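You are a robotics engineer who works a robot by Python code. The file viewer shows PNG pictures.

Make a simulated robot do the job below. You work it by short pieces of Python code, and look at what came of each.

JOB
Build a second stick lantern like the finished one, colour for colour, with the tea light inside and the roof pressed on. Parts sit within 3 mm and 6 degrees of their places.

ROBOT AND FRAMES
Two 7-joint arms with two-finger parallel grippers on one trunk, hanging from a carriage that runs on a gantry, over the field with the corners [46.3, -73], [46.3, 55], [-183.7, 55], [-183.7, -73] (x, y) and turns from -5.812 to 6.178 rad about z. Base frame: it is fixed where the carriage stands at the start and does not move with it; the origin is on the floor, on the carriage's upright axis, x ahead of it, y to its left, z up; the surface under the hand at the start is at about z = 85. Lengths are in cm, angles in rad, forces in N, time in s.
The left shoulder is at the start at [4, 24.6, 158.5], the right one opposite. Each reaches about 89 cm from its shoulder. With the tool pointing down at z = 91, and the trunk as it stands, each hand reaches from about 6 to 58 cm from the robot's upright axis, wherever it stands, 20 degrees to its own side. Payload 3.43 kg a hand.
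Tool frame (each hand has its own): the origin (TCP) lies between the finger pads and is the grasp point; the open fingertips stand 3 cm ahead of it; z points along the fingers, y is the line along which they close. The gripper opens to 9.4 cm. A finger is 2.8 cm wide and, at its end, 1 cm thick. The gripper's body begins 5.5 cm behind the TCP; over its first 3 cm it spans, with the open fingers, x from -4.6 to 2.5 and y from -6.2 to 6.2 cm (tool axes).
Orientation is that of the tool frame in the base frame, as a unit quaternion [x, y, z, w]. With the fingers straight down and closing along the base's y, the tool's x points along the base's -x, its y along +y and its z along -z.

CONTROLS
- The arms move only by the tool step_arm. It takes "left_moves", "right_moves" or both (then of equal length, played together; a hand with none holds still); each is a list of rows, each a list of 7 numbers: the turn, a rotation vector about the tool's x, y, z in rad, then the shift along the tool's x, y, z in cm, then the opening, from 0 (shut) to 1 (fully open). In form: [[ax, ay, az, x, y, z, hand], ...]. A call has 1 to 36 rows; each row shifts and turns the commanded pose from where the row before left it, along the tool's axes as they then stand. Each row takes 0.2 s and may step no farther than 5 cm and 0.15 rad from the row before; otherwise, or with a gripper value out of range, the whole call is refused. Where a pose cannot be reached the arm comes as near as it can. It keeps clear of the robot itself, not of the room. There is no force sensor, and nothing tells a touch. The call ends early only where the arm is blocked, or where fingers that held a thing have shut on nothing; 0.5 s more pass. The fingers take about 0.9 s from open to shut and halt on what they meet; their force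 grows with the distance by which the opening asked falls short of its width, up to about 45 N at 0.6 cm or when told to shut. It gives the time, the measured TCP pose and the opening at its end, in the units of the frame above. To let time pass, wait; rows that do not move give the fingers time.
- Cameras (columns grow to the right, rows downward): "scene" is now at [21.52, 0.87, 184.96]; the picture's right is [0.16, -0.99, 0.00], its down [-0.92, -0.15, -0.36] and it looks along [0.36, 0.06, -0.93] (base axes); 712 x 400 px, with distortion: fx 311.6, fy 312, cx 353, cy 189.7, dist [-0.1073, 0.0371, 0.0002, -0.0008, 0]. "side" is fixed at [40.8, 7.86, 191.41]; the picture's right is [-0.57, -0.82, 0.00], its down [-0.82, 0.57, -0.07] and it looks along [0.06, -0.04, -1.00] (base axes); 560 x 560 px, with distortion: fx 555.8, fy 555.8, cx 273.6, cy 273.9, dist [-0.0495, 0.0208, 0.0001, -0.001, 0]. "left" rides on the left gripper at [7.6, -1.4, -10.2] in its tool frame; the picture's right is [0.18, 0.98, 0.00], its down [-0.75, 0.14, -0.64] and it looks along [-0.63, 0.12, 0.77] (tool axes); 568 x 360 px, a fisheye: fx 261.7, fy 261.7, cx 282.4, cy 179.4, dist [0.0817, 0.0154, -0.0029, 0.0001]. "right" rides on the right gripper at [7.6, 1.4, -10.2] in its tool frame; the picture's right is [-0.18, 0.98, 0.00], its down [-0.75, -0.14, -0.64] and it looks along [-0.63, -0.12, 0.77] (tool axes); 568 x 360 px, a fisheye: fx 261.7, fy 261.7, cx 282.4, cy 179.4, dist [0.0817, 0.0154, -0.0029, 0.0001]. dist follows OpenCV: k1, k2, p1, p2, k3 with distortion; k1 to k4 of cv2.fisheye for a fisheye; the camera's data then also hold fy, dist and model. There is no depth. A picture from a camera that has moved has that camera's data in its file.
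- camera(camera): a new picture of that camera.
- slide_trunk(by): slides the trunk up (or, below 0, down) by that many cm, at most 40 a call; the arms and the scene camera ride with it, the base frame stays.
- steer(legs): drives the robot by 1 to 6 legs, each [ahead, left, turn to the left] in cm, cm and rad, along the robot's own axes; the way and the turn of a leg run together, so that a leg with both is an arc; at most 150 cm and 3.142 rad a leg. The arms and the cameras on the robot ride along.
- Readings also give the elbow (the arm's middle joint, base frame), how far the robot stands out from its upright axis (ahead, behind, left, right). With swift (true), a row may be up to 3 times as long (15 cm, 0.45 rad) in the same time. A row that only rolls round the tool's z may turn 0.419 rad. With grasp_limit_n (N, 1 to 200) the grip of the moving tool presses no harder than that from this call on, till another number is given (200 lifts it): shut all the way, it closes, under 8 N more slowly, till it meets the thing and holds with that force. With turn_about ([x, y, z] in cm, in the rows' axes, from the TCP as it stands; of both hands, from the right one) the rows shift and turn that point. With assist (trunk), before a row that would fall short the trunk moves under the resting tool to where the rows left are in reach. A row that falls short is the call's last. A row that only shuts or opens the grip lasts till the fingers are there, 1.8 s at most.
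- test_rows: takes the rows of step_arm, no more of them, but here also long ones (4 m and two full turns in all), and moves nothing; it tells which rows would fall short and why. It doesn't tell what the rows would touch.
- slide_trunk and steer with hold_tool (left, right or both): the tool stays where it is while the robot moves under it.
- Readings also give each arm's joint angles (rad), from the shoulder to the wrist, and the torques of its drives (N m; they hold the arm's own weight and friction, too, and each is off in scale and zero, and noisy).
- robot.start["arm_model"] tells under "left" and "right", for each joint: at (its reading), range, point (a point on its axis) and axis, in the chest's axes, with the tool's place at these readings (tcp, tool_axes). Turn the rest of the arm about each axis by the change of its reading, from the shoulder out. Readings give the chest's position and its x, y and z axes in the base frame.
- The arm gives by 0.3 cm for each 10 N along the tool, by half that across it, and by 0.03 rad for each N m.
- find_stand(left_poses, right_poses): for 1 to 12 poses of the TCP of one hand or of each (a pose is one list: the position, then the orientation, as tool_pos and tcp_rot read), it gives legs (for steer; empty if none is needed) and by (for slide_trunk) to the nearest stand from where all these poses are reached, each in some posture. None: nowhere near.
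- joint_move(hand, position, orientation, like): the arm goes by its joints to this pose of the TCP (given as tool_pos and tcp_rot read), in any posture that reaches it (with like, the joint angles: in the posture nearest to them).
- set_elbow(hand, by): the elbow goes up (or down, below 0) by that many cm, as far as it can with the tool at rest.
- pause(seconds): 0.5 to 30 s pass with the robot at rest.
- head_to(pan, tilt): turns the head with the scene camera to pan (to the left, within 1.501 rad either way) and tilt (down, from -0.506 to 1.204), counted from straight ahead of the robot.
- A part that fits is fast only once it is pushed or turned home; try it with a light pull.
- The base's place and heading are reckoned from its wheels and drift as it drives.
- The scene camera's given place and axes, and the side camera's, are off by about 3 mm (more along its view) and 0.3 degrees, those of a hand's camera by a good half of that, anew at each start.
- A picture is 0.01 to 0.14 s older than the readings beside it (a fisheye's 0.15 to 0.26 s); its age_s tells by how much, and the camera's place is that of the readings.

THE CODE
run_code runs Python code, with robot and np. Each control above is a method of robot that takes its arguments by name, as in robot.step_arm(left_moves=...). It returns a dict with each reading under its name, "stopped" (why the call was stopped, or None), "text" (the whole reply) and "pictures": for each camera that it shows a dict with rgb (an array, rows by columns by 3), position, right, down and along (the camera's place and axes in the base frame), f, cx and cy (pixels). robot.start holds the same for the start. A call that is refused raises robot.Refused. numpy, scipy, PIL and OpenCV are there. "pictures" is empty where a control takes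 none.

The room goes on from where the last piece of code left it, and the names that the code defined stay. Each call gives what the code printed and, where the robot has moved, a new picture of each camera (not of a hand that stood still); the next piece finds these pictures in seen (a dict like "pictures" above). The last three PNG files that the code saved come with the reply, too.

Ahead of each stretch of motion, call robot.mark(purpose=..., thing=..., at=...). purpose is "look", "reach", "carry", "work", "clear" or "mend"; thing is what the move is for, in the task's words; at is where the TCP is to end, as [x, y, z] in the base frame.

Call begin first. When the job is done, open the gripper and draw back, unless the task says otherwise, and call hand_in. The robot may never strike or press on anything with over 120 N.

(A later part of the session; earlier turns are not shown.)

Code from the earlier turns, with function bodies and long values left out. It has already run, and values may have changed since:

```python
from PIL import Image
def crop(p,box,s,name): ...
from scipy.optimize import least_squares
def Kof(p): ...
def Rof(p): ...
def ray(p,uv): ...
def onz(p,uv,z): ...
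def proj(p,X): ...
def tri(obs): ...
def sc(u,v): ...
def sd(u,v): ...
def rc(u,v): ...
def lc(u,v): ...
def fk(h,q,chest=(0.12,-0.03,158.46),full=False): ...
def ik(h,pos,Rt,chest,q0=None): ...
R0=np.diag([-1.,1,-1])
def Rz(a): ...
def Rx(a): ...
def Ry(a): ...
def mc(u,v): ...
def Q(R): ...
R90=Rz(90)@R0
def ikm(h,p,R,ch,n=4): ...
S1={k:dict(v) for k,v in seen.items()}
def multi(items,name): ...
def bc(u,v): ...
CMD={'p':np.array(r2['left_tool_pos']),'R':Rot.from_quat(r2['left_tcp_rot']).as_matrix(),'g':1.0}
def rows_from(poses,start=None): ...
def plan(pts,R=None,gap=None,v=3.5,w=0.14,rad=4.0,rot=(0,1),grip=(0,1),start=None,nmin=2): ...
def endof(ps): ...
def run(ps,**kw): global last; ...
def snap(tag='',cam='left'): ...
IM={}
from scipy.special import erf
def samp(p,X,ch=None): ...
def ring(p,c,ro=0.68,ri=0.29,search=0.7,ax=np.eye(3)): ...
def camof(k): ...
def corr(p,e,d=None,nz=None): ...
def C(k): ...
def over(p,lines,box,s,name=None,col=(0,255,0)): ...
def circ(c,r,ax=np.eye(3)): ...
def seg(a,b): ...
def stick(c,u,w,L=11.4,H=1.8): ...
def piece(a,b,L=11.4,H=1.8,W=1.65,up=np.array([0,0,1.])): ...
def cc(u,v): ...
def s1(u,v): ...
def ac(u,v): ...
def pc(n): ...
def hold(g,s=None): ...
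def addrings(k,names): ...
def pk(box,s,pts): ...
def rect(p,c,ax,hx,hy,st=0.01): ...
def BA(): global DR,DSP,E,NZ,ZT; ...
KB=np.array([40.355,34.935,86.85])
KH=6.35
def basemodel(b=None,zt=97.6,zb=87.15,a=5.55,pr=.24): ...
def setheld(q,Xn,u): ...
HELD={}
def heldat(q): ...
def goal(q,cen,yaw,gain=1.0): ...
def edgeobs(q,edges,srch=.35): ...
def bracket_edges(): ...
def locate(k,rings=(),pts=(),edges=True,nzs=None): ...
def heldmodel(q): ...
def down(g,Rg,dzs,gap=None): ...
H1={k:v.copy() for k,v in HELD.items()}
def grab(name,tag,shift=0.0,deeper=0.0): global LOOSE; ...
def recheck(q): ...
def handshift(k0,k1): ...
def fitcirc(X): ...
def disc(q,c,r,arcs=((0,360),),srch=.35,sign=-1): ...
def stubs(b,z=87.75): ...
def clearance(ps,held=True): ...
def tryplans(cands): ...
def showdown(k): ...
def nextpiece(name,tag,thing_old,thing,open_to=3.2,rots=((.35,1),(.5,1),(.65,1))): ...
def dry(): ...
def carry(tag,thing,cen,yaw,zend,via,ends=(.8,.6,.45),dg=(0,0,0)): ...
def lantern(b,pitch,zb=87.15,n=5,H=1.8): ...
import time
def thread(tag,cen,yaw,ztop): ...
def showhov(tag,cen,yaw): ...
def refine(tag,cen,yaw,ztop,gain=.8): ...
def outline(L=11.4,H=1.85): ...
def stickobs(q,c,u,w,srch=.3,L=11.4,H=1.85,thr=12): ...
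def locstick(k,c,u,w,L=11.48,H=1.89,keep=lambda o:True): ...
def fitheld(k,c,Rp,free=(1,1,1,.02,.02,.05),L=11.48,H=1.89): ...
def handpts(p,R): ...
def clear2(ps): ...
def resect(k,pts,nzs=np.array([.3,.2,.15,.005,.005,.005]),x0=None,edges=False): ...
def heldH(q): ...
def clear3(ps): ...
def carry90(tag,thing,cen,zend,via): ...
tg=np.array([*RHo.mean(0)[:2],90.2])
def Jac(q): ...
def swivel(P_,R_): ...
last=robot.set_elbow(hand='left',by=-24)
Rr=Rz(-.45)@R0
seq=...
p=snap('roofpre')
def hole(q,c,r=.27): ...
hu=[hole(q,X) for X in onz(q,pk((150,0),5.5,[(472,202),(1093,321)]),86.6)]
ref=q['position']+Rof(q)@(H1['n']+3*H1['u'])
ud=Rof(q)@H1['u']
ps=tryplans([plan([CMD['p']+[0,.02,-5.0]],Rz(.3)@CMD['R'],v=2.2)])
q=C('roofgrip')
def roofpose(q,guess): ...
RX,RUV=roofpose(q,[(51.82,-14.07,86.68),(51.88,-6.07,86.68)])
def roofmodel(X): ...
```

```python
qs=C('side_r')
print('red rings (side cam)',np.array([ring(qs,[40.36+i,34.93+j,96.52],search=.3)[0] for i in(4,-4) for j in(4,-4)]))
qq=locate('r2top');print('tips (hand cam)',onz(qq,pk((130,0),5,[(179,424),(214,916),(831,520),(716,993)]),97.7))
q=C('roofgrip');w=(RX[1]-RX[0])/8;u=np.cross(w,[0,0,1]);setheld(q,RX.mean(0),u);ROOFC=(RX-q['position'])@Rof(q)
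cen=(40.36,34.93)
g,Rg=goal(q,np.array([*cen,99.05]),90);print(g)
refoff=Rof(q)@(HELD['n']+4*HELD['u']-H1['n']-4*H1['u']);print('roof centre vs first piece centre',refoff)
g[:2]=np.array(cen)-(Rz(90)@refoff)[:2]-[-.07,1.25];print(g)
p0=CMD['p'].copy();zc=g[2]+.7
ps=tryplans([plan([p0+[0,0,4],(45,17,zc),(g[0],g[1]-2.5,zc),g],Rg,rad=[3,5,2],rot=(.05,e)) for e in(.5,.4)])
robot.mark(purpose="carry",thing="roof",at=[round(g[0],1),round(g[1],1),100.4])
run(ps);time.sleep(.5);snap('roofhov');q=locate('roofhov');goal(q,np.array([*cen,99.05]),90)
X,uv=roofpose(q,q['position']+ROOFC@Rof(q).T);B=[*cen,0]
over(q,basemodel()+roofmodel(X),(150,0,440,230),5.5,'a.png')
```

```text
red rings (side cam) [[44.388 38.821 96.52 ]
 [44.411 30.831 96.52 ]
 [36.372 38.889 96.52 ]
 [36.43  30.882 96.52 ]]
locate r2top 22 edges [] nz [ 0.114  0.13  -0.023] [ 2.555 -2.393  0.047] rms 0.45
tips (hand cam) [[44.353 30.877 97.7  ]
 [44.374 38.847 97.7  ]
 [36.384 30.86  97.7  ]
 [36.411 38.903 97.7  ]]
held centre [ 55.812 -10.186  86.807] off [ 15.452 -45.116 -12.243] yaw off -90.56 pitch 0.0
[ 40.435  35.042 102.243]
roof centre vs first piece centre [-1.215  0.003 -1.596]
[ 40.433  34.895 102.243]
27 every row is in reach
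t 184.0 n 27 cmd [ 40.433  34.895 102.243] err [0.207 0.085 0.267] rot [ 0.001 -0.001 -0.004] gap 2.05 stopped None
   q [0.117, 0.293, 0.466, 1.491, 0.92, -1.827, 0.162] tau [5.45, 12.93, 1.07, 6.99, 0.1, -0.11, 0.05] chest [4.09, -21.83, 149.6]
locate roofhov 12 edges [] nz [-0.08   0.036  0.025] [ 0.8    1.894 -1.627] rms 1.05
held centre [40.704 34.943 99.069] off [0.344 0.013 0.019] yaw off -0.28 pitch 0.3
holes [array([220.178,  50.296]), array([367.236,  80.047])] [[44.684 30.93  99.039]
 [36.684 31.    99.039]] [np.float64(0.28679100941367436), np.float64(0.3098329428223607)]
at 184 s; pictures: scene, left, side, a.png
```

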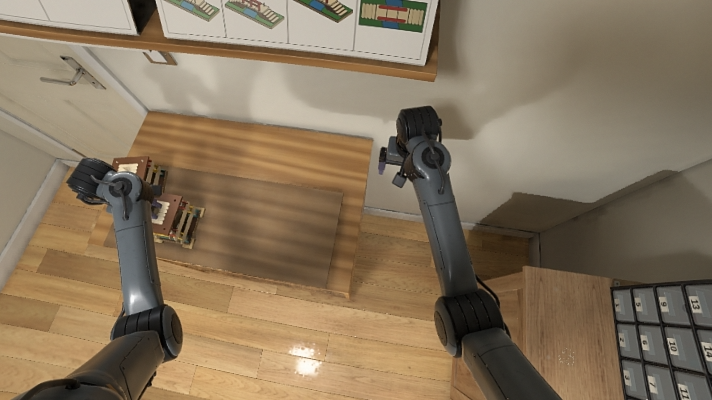

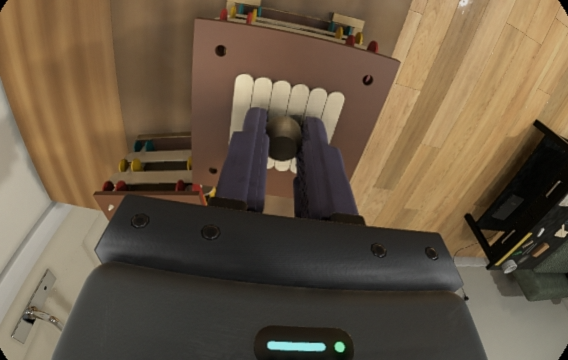

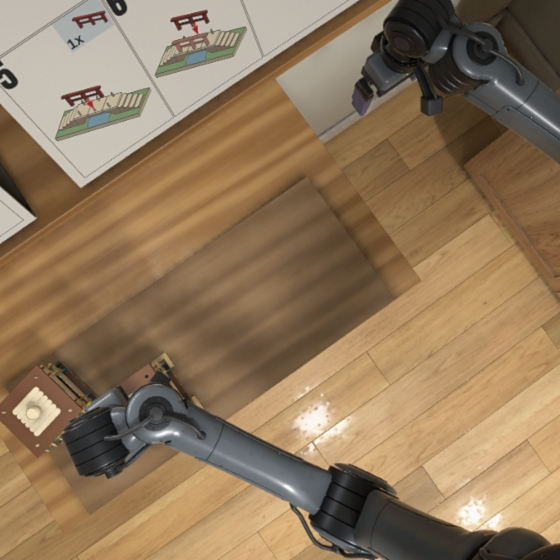

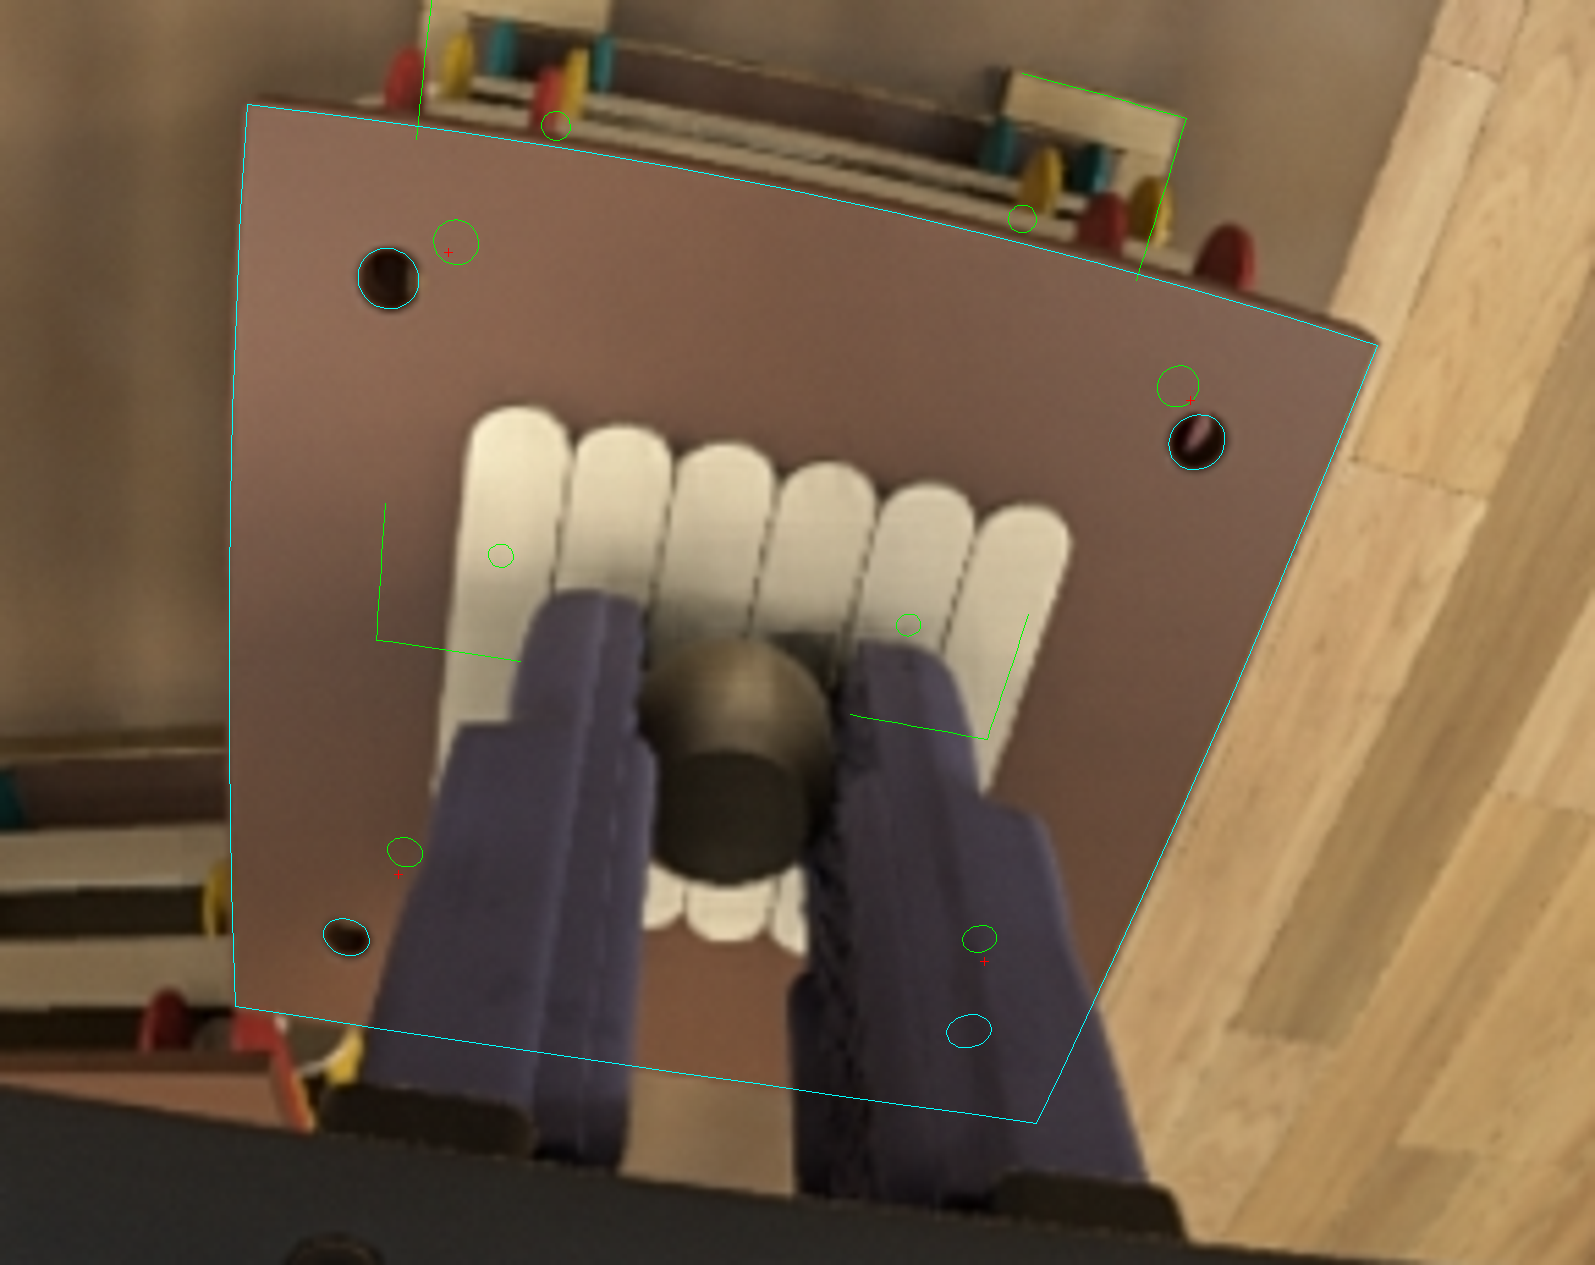

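```python
B=[40.39,34.87,-0.1]
snap('side_roof','side');qs=C('side_roof');print('hole in side cam',hole(qs,onz(qs,(146.3,377),99.05)))
from scipy.ndimage import gaussian_filter
def redends(q):
    """edge points on the ends of the four red sticks"""
    out=[];im=q['rgb'].astype(float)
    for x,y in((44.40,34.83),(36.40,34.885)):
        for s in(.75,-.75): out.append(np.array([x+s,y-5.72,95.6]))
    return out
def redmodel():
    L=[]
    for x,y in((44.41,34.83),(36.43,34.885)):
        for s in(.83,.67,-.67,-.83): L.append(stick(np.array([x+s,y,95.6]),np.array([0,1.,0]),np.array([0,0,1.]),11.46,1.85))
    return L
pts=[(KB+[-KH,-KH,0],pk((150,0),5.5,[(1184,116)])[0]),(KB+[KH,-5.8,0],pk((150,0),5.5,[(423,5)])[0])]
a=over(C('roofhov'),redmodel()+basemodel(),(205,0,395,65),8)
x0=NZ['roofhov'].copy()
print(onz(C('roofhov'),pk((150,0),5.5,[(423,5),(419,35),(1184,116),(1020,70),(1163,180)]),86.85))
b=over(C('r2top'),redmodel()+basemodel(),(145,15,335,95),8)
o=Image.new('RGB',(a.width,a.height+b.height));o.paste(a,(0,0));o.paste(b,(0,a.height));o.save('a.png')
over(qs,basemodel()+[(circ((44.39,30.87,99.05),.29),(0,255,255))],(115,345,185,400),14,'b.png')
```

```text
hole in side cam (array([44.521, 30.938, 99.05 ]), array([146.11 , 376.014]), np.float64(0.24320757761960943))
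[[46.835 29.294 86.85 ]
 [46.847 29.79  86.85 ]
 [34.064 28.553 86.85 ]
 [37.004 28.533 86.85 ]
 [34.086 29.702 86.85 ]]
at 184 s; pictures: a.png, b.png
```

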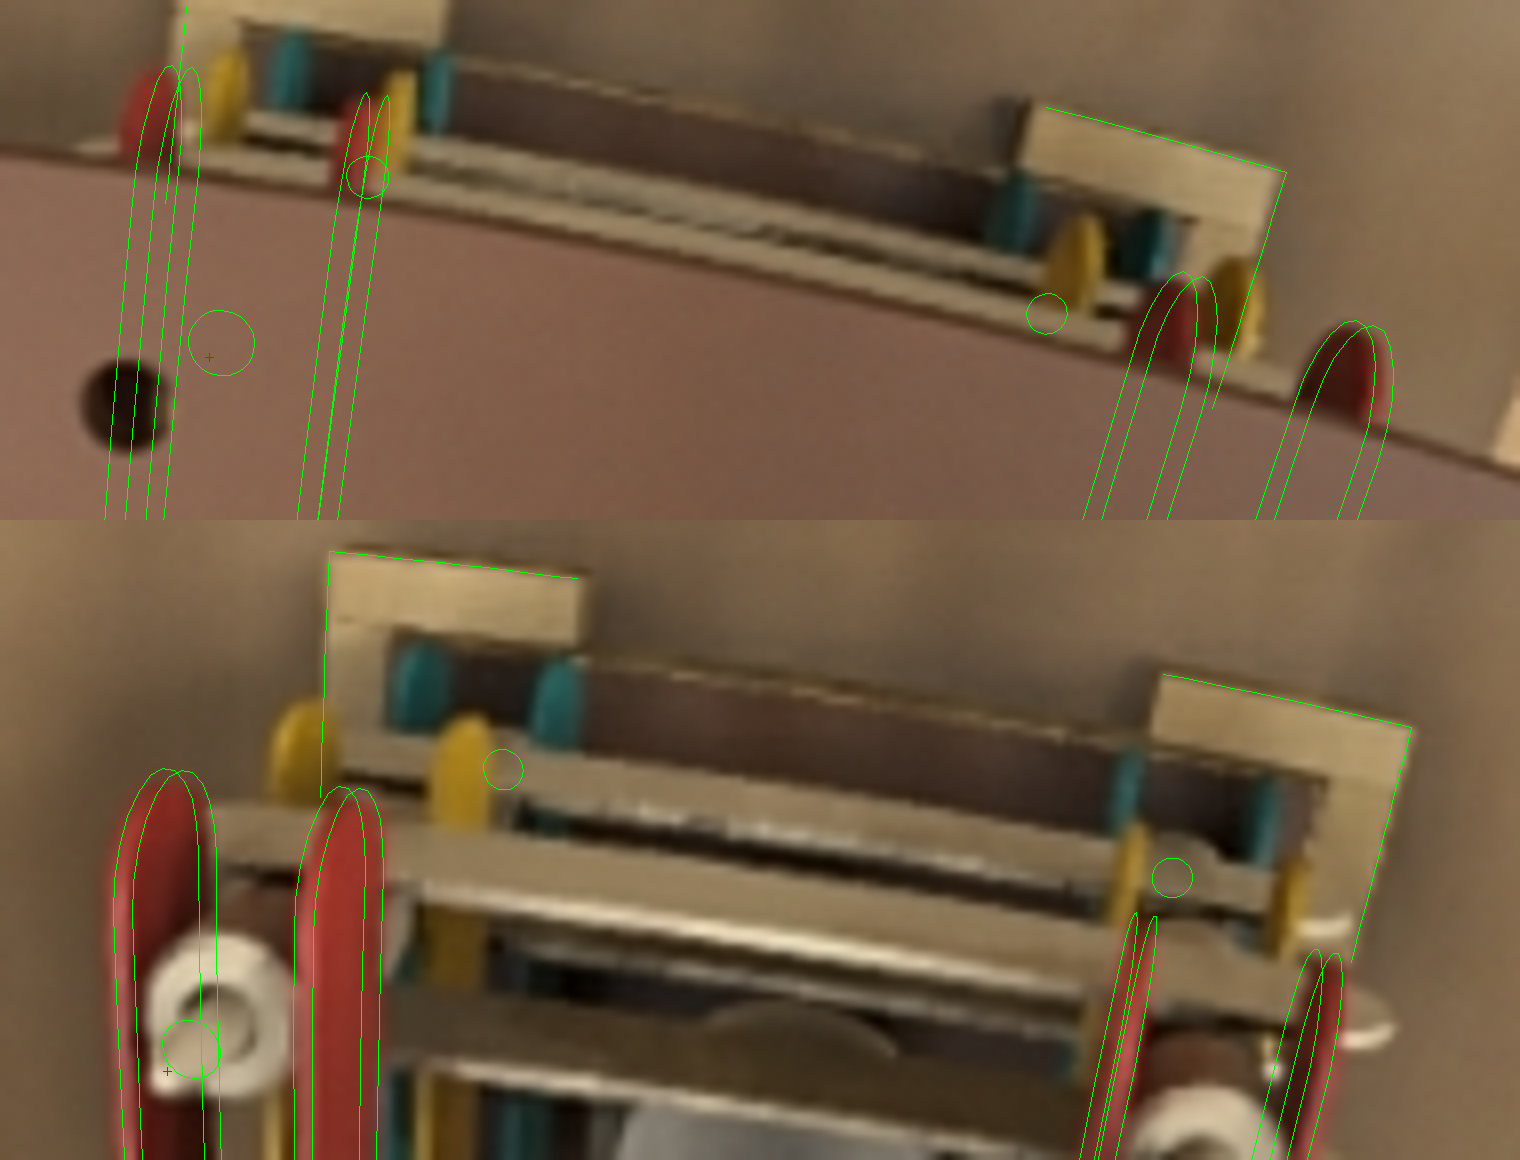

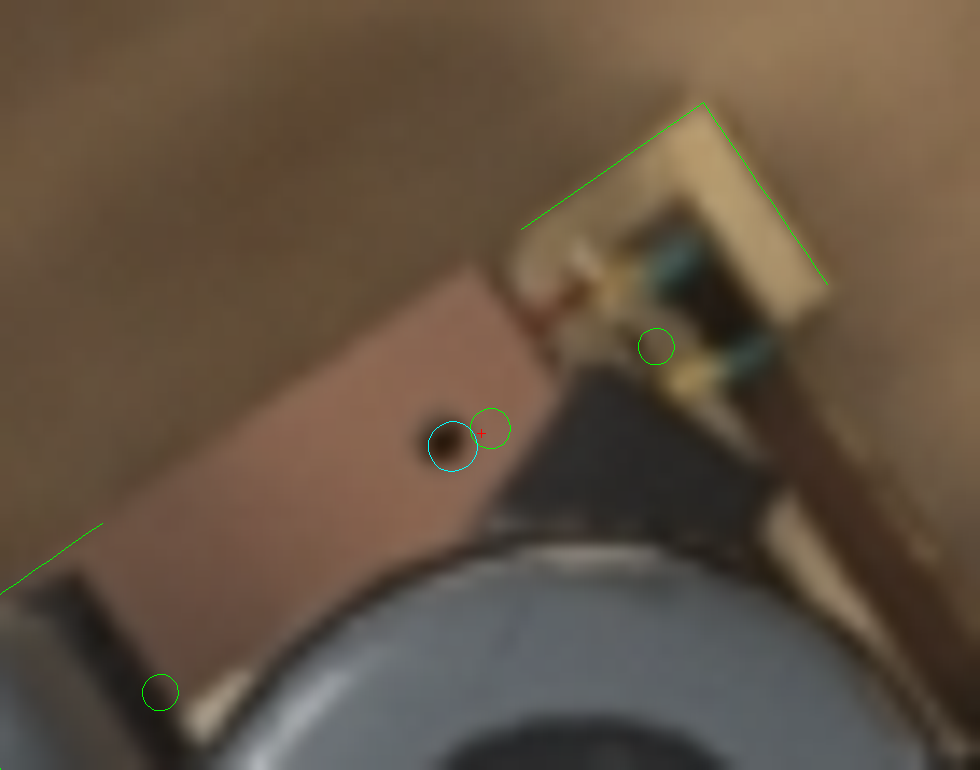

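```python
g=CMD['p']+[-.15,-.07,0];Rg=Rz(.35)@CMD['R']
t=robot.test_rows(left_moves=rows_from(down(g,Rg,[.5,1,2,3,3.5])))['text'];print(t);assert 'every row' in t
run(down(g,Rg,[.15,.3,.5,.7,.9,1.1,1.3]));time.sleep(.3);snap('roofin')
crop(IM['roofin'],(180,0,420,200),6,'a.png')
```

```text
every row is in reach
t 186.0 n 7 cmd [ 40.283  34.825 100.943] err [0.147 0.235 0.287] rot [ 0.001 -0.001 -0.002] gap 2.05 stopped None
   q [0.127, 0.265, 0.492, 1.463, 0.918, -1.785, 0.145] tau [5.85, 12.21, 1.29, 6.72, 0.03, 0.17, 0.05] chest [4.09, -21.83, 149.6]
at 186 s; pictures: scene, left, side, a.png
```

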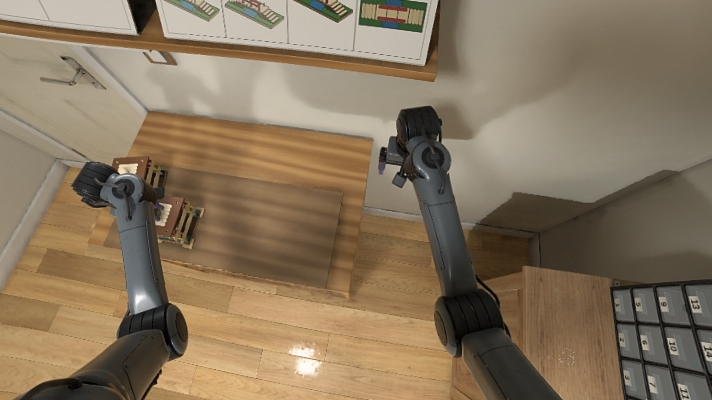

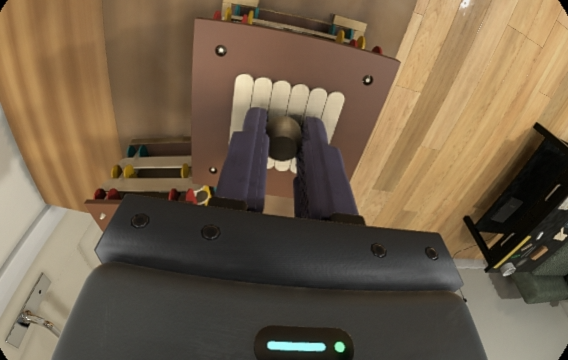

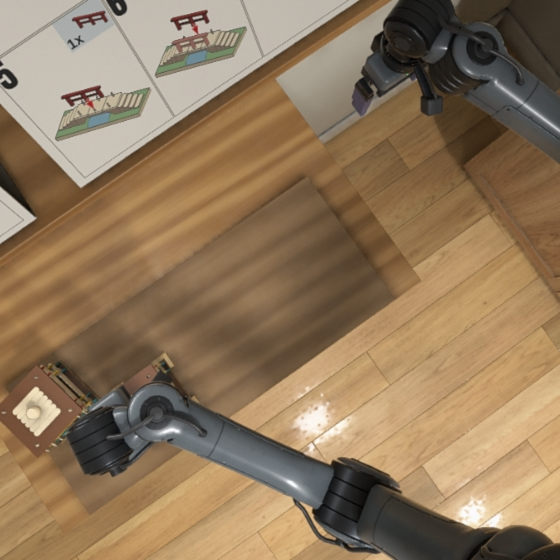

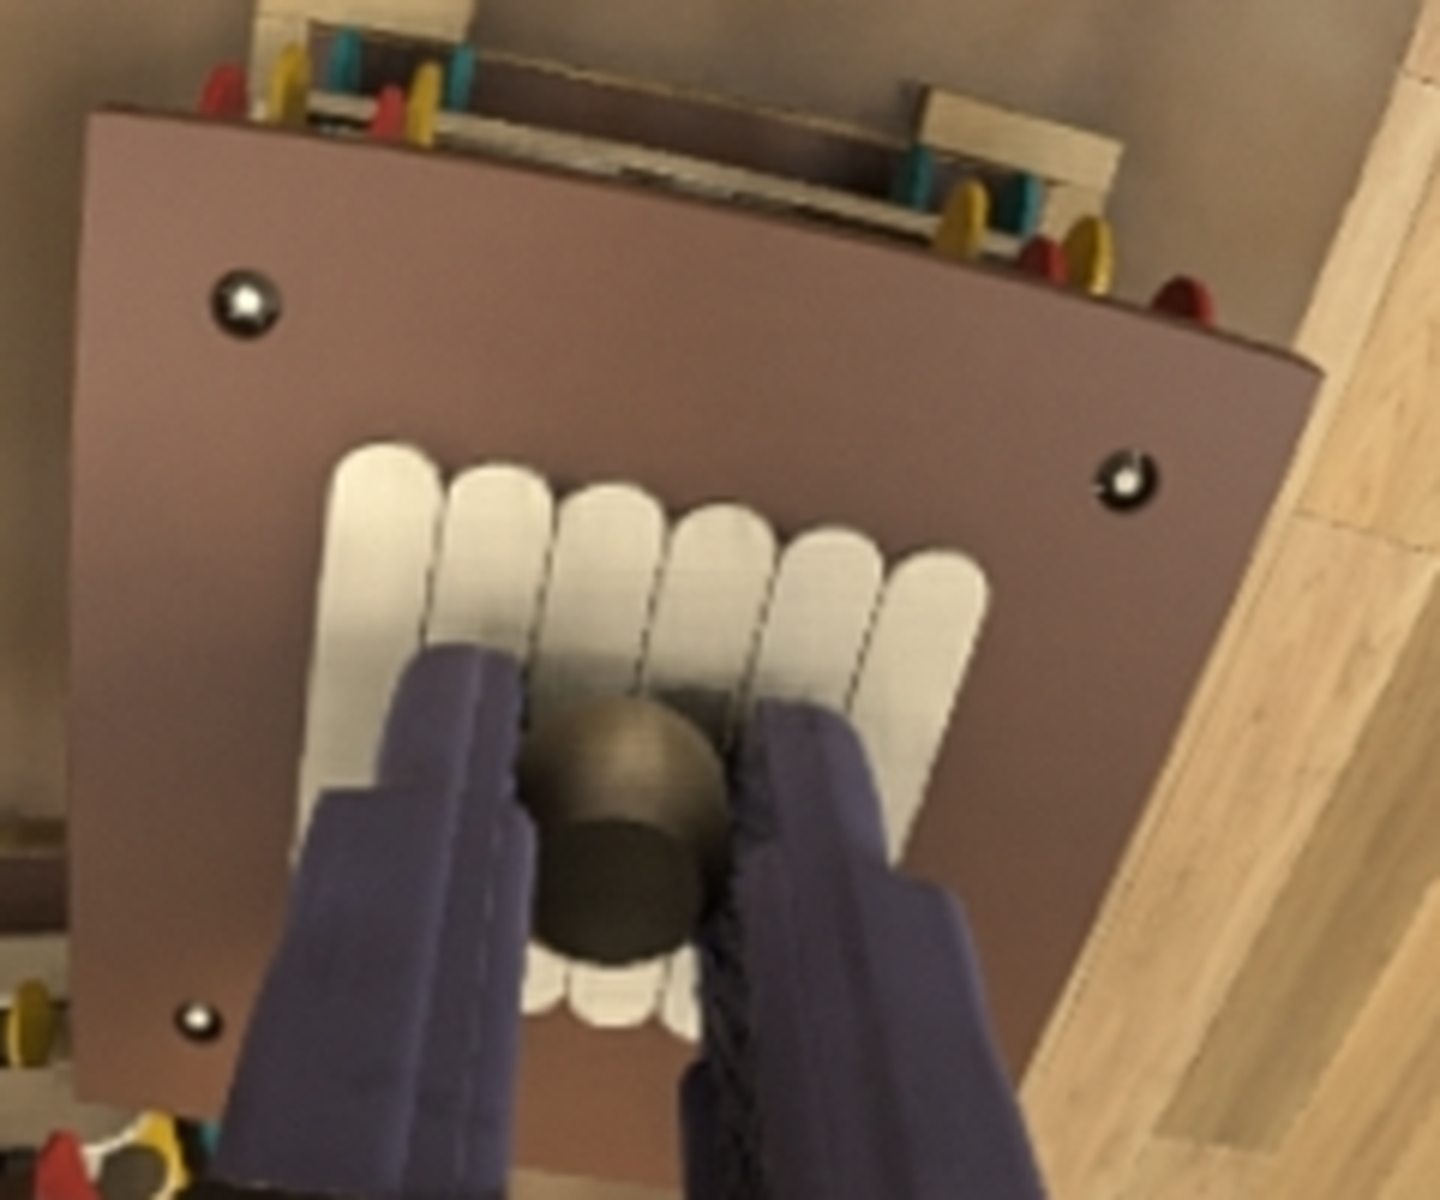

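```python
z_in=CMD['p'][2];tau0=np.array(last['left_joint torques'])
robot.mark(purpose="work",thing="roof",at=[40.3,34.8,round(z_in-.7,1)])
def force():
    q=np.array(last['left_joint angles']);J=Jac(q)[:3]/100;d=np.array(last['left_joint torques'])-tau0
    print('force on the roof, about',np.linalg.lstsq(J.T,d,rcond=None)[0].round(1),'z',last['left_tool_pos'][2])
run(down(CMD['p'].copy(),CMD['R'],[.25,.5,.75,1.0,1.25,1.45,1.45,1.45]));force();snap('roofpress')
crop(IM['roofpress'],(180,0,420,200),6,'a.png')
```

```text
t 187.8 n 8 cmd [40.283 34.825 99.493] err [0.147 0.285 0.977] rot [-0.003  0.003  0.001] gap 2.05 stopped None
   q [0.141, 0.255, 0.506, 1.438, 0.911, -1.765, 0.136] tau [3.45, 7.27, 0.03, 2.76, -0.32, 2.08, 0.03] chest [4.08, -21.78, 149.61]
force on the roof, about [  8.9   4.2 -19.8] z 100.47
at 188 s; pictures: scene, left, side, a.png
```

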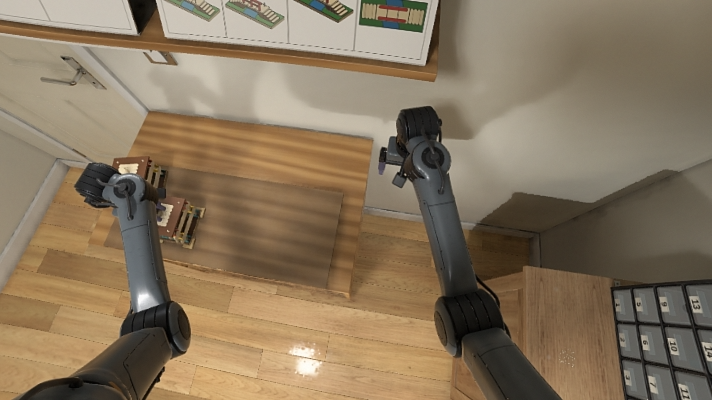

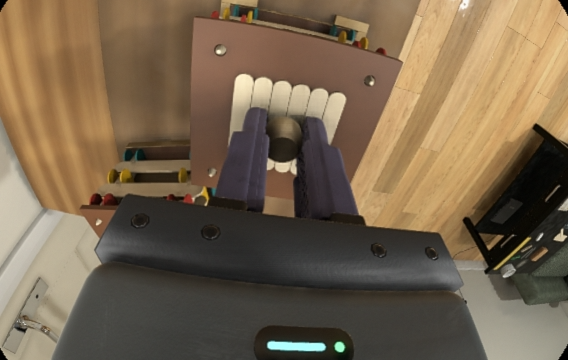

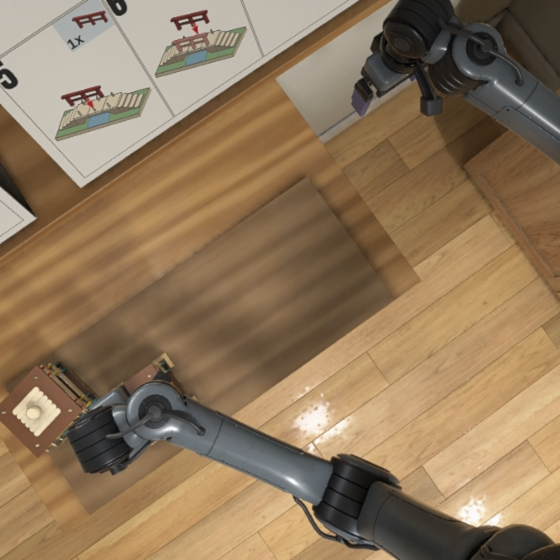

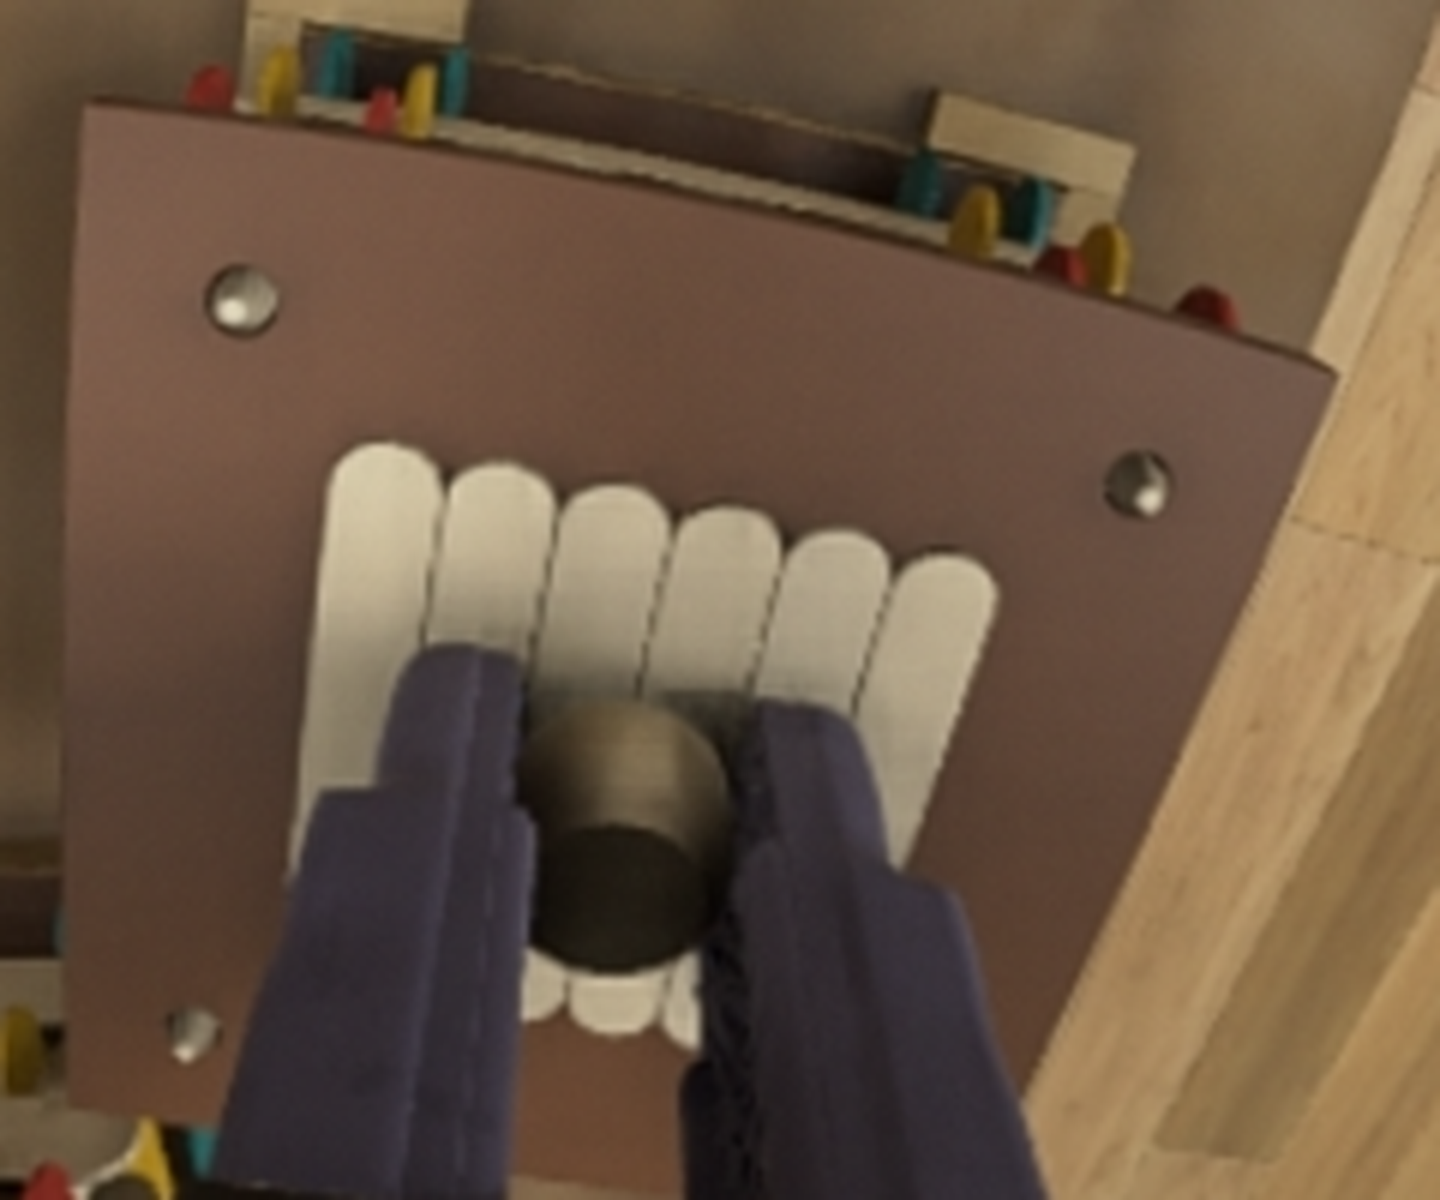

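```python
def standout(q,huv,tuv):
    X=onz(q,huv,97.1);d=np.linalg.norm(X[1]-X[0]);z=q['position'][2]+(97.1-q['position'][2])*8/d;X=onz(q,huv,z);o=[]
    for x,t in zip(X,tuv):
        s=least_squares(lambda h:proj(q,x+[0,0,h[0]])-t,[.5]);o.append((round(s.x[0],2),s.fun.round(1)))
    return round(z,2),o
print('mine',standout(C('roofpress'),pk((180,0),6,[(242,300),(1138,484),(194,1029)]),pk((180,0),6,[(229,314),(1151,501),(187,1053)])))
print('before press',standout(C('roofin'),pk((180,0),6,[(245,303),(1126,481),(198,1020)]),pk((180,0),6,[(245,301),(1126,483),(197,1017)])))
q=C('LA');cs=[ac(599,65),ac(1224,201)];X=onz(q,cs,97.1);print('model roof side at 97.1',np.linalg.norm(X[1]-X[0]))
q=C('roofpress');X=onz(q,pk((180,0),6,[(85,104),(1337,375)]),97.1);print('my roof side at 97.1',np.linalg.norm(X[1]-X[0]))
multi([(IM['LA'],(395,125,430,160),14),(IM['LA'],(475,130,510,165),14),(IM['LA'],(510,38,545,73),14)],'a.png')
multi([(IM['w4in'],(270,0,320,35),16),(IM['w4hov'],(310,0,360,35),16)],'b.png')
```

```text
mine (np.float64(97.22), [(np.float64(0.53), array([-0., -0.])), (np.float64(0.44), array([ 0.2, -0.1])), (np.float64(0.42), array([-0.1, -0. ]))])
before press (np.float64(97.74), [(np.float64(-0.04), array([0.2, 0.2])), (np.float64(0.03), array([ 0.2, -0.1])), (np.float64(-0.04), array([0.3, 0.1]))])
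model roof side at 97.1 11.146942301647277
my roof side at 97.1 10.99670740186726
at 188 s; pictures: a.png, b.png
```

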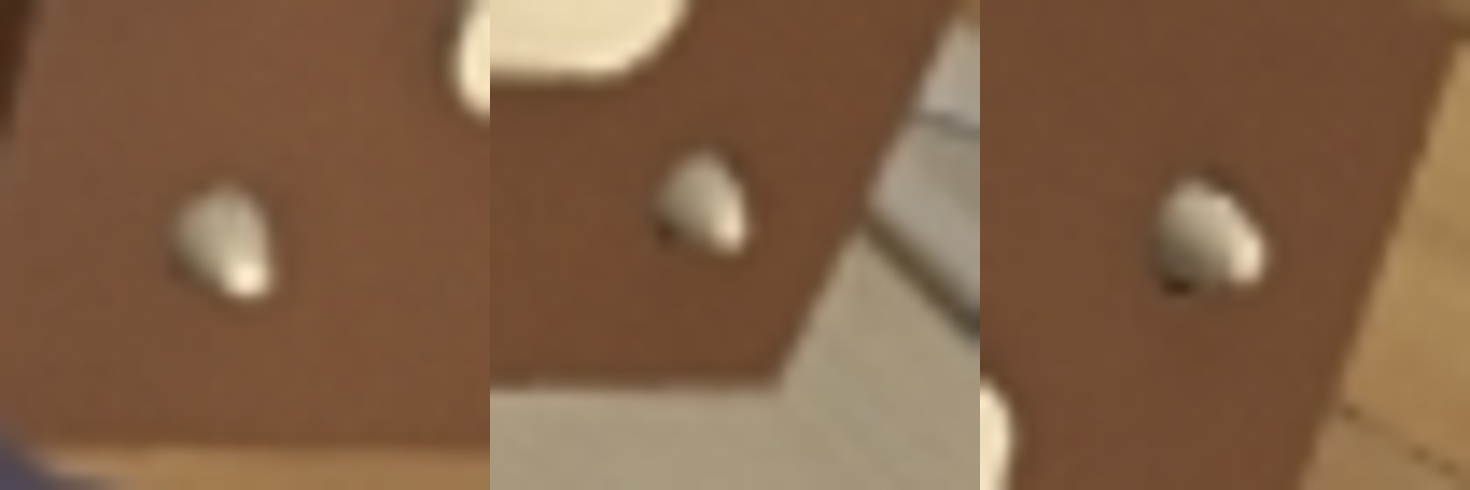

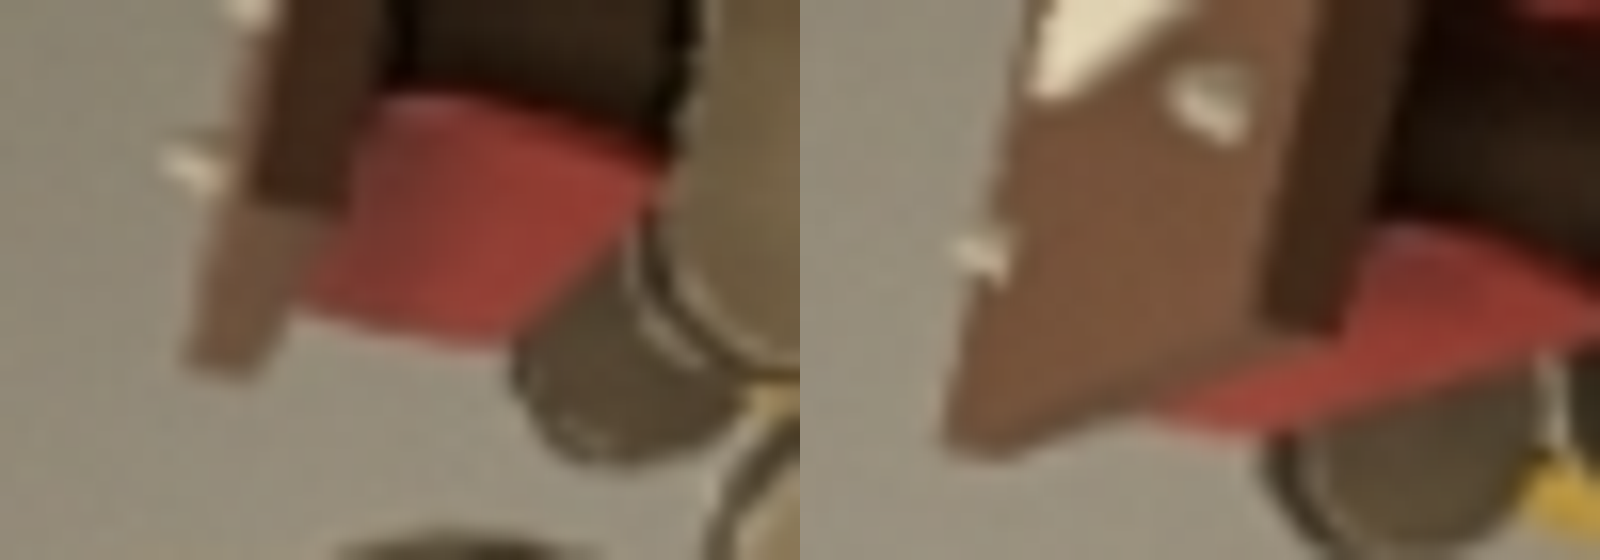

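```python
print(CMD)
print(last['text'])
snap('pre_pull')
crop(IM['pre_pull'],(180,0,420,200),6,'a.png')
```

```text
{'p': array([40.283, 34.825, 99.493]), 'R': array([[ 0.013, -1.   , -0.   ],
       [-1.   , -0.013,  0.   ],
       [-0.   , -0.   , -1.   ]]), 'g': np.float64(0.0)}
time: 187.8
left_tool_pos: [40.43, 35.11, 100.47]
left_tcp_rot: [0.712, -0.702, 0.0, 0.002]
left_finger_gap: 2.05
left_joint angles: [0.141, 0.255, 0.506, 1.438, 0.911, -1.765, 0.136]
left_joint torques: [3.45, 7.27, 0.03, 2.76, -0.32, 2.08, 0.03]
left_elbow: [15.45, 12.83, 118.08]
right_tool_pos: [60.43, -27.88, 105.88]
right_tcp_rot: [-0.001, 1.0, -0.001, 0.0]
right_finger_gap: 9.4
right_joint angles: [0.492, -0.166, -0.298, 1.234, 0.0, -1.752, 0.339]
right_joint torques: [20.91, -9.74, 0.23, 13.42, -0.04, -0.14, -0.21]
right_elbow: [26.52, -39.93, 121.73]
left joints allow a turn about the tool's z of: [4.887, -3.316]
trunk travel left (down, up): [-64.8, 13.3]
robot x, y, heading: [4.28, -21.83, 0.002]
stands out: [61.3, 9.4, 61.6, 31.2]
chest position: [4.08, -21.78, 149.61]
chest axes: [[1.0, 0.0015, -0.0001], [-0.0015, 1.0, 0.0005], [0.0001, -0.0005, 1.0]]
head pan, tilt: [0.157, 1.201]
at 188 s; pictures: a.png
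```

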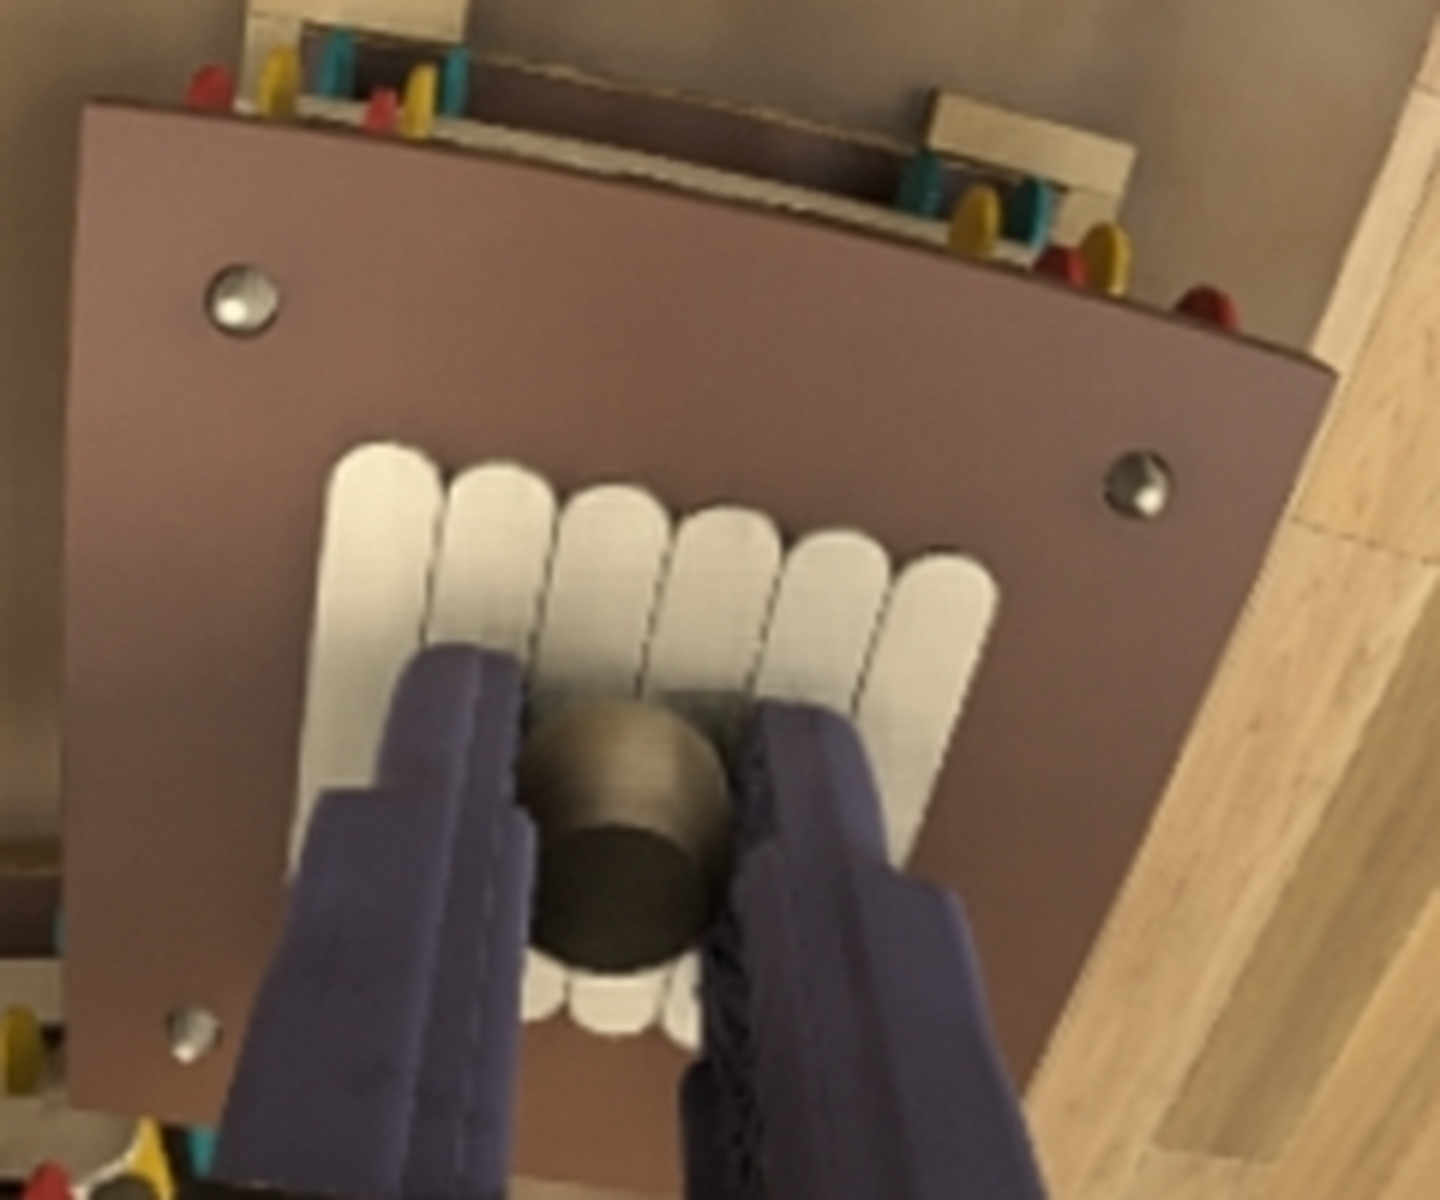

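```python
g=CMD['p'].copy();Rg=CMD['R'].copy()
robot.mark(purpose='work',thing='roof',at=[float(g[0]),float(g[1]),99.15])
run(down(g,Rg,[0.17,0.34]))
force()
snap('press2')
multi([(IM['pre_pull'],(180,0,420,200),3),(IM['press2'],(180,0,420,200),3)],'a.png')
```

```text
t 188.5 n 2 cmd [40.283 34.825 99.153] err [0.297 0.315 1.237] rot [-0.001  0.001  0.001] gap 2.07 stopped None
   q [0.143, 0.251, 0.508, 1.436, 0.911, -1.759, 0.136] tau [2.97, 6.0, 0.04, 1.2, -0.27, 2.32, 0.03] chest [4.07, -21.76, 149.62]
force on the roof, about [ 11.6   5.8 -25.9] z 100.39
at 188 s; pictures: scene, side, a.png
```

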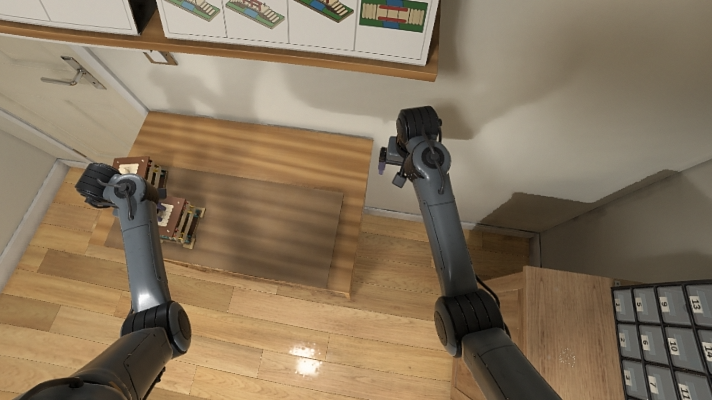

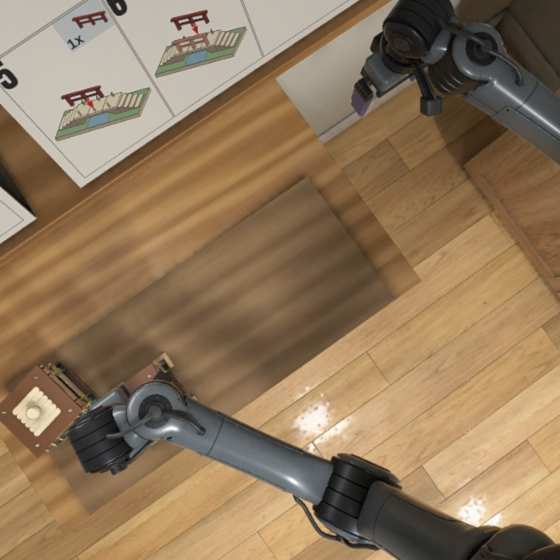

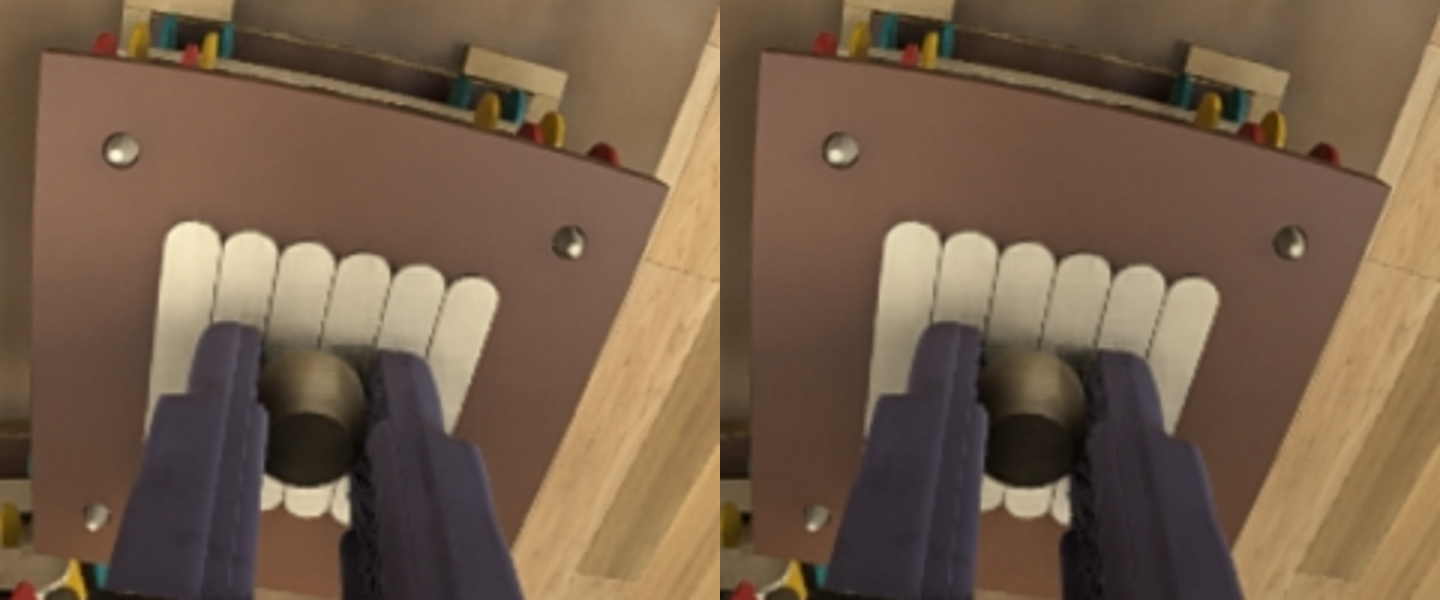

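```python
g=CMD['p'].copy()
robot.mark(purpose='work',thing='roof',at=[float(g[0]),float(g[1]),100.55])
run(down(g,Rg,[-0.4,-0.85,-1.15,-1.4]))
force()
snap('pull')
multi([(IM['press2'],(180,0,420,200),3),(IM['pull'],(180,0,420,200),3)],'a.png')
crop(IM['pull'],(180,0,420,200),6,'b.png')
```

```text
t 189.6 n 4 cmd [ 40.283  34.825 100.553] err [0.127 0.265 0.127] rot [ 0.    -0.003  0.001] gap 2.08 stopped None
   q [0.133, 0.255, 0.504, 1.452, 0.913, -1.77, 0.14] tau [6.57, 11.84, 0.58, 7.72, 0.06, -0.01, 0.07] chest [4.09, -21.83, 149.6]
force on the roof, about [-0.  -2.4  2.8] z 100.68
at 190 s; pictures: scene, side, a.png, b.png
```

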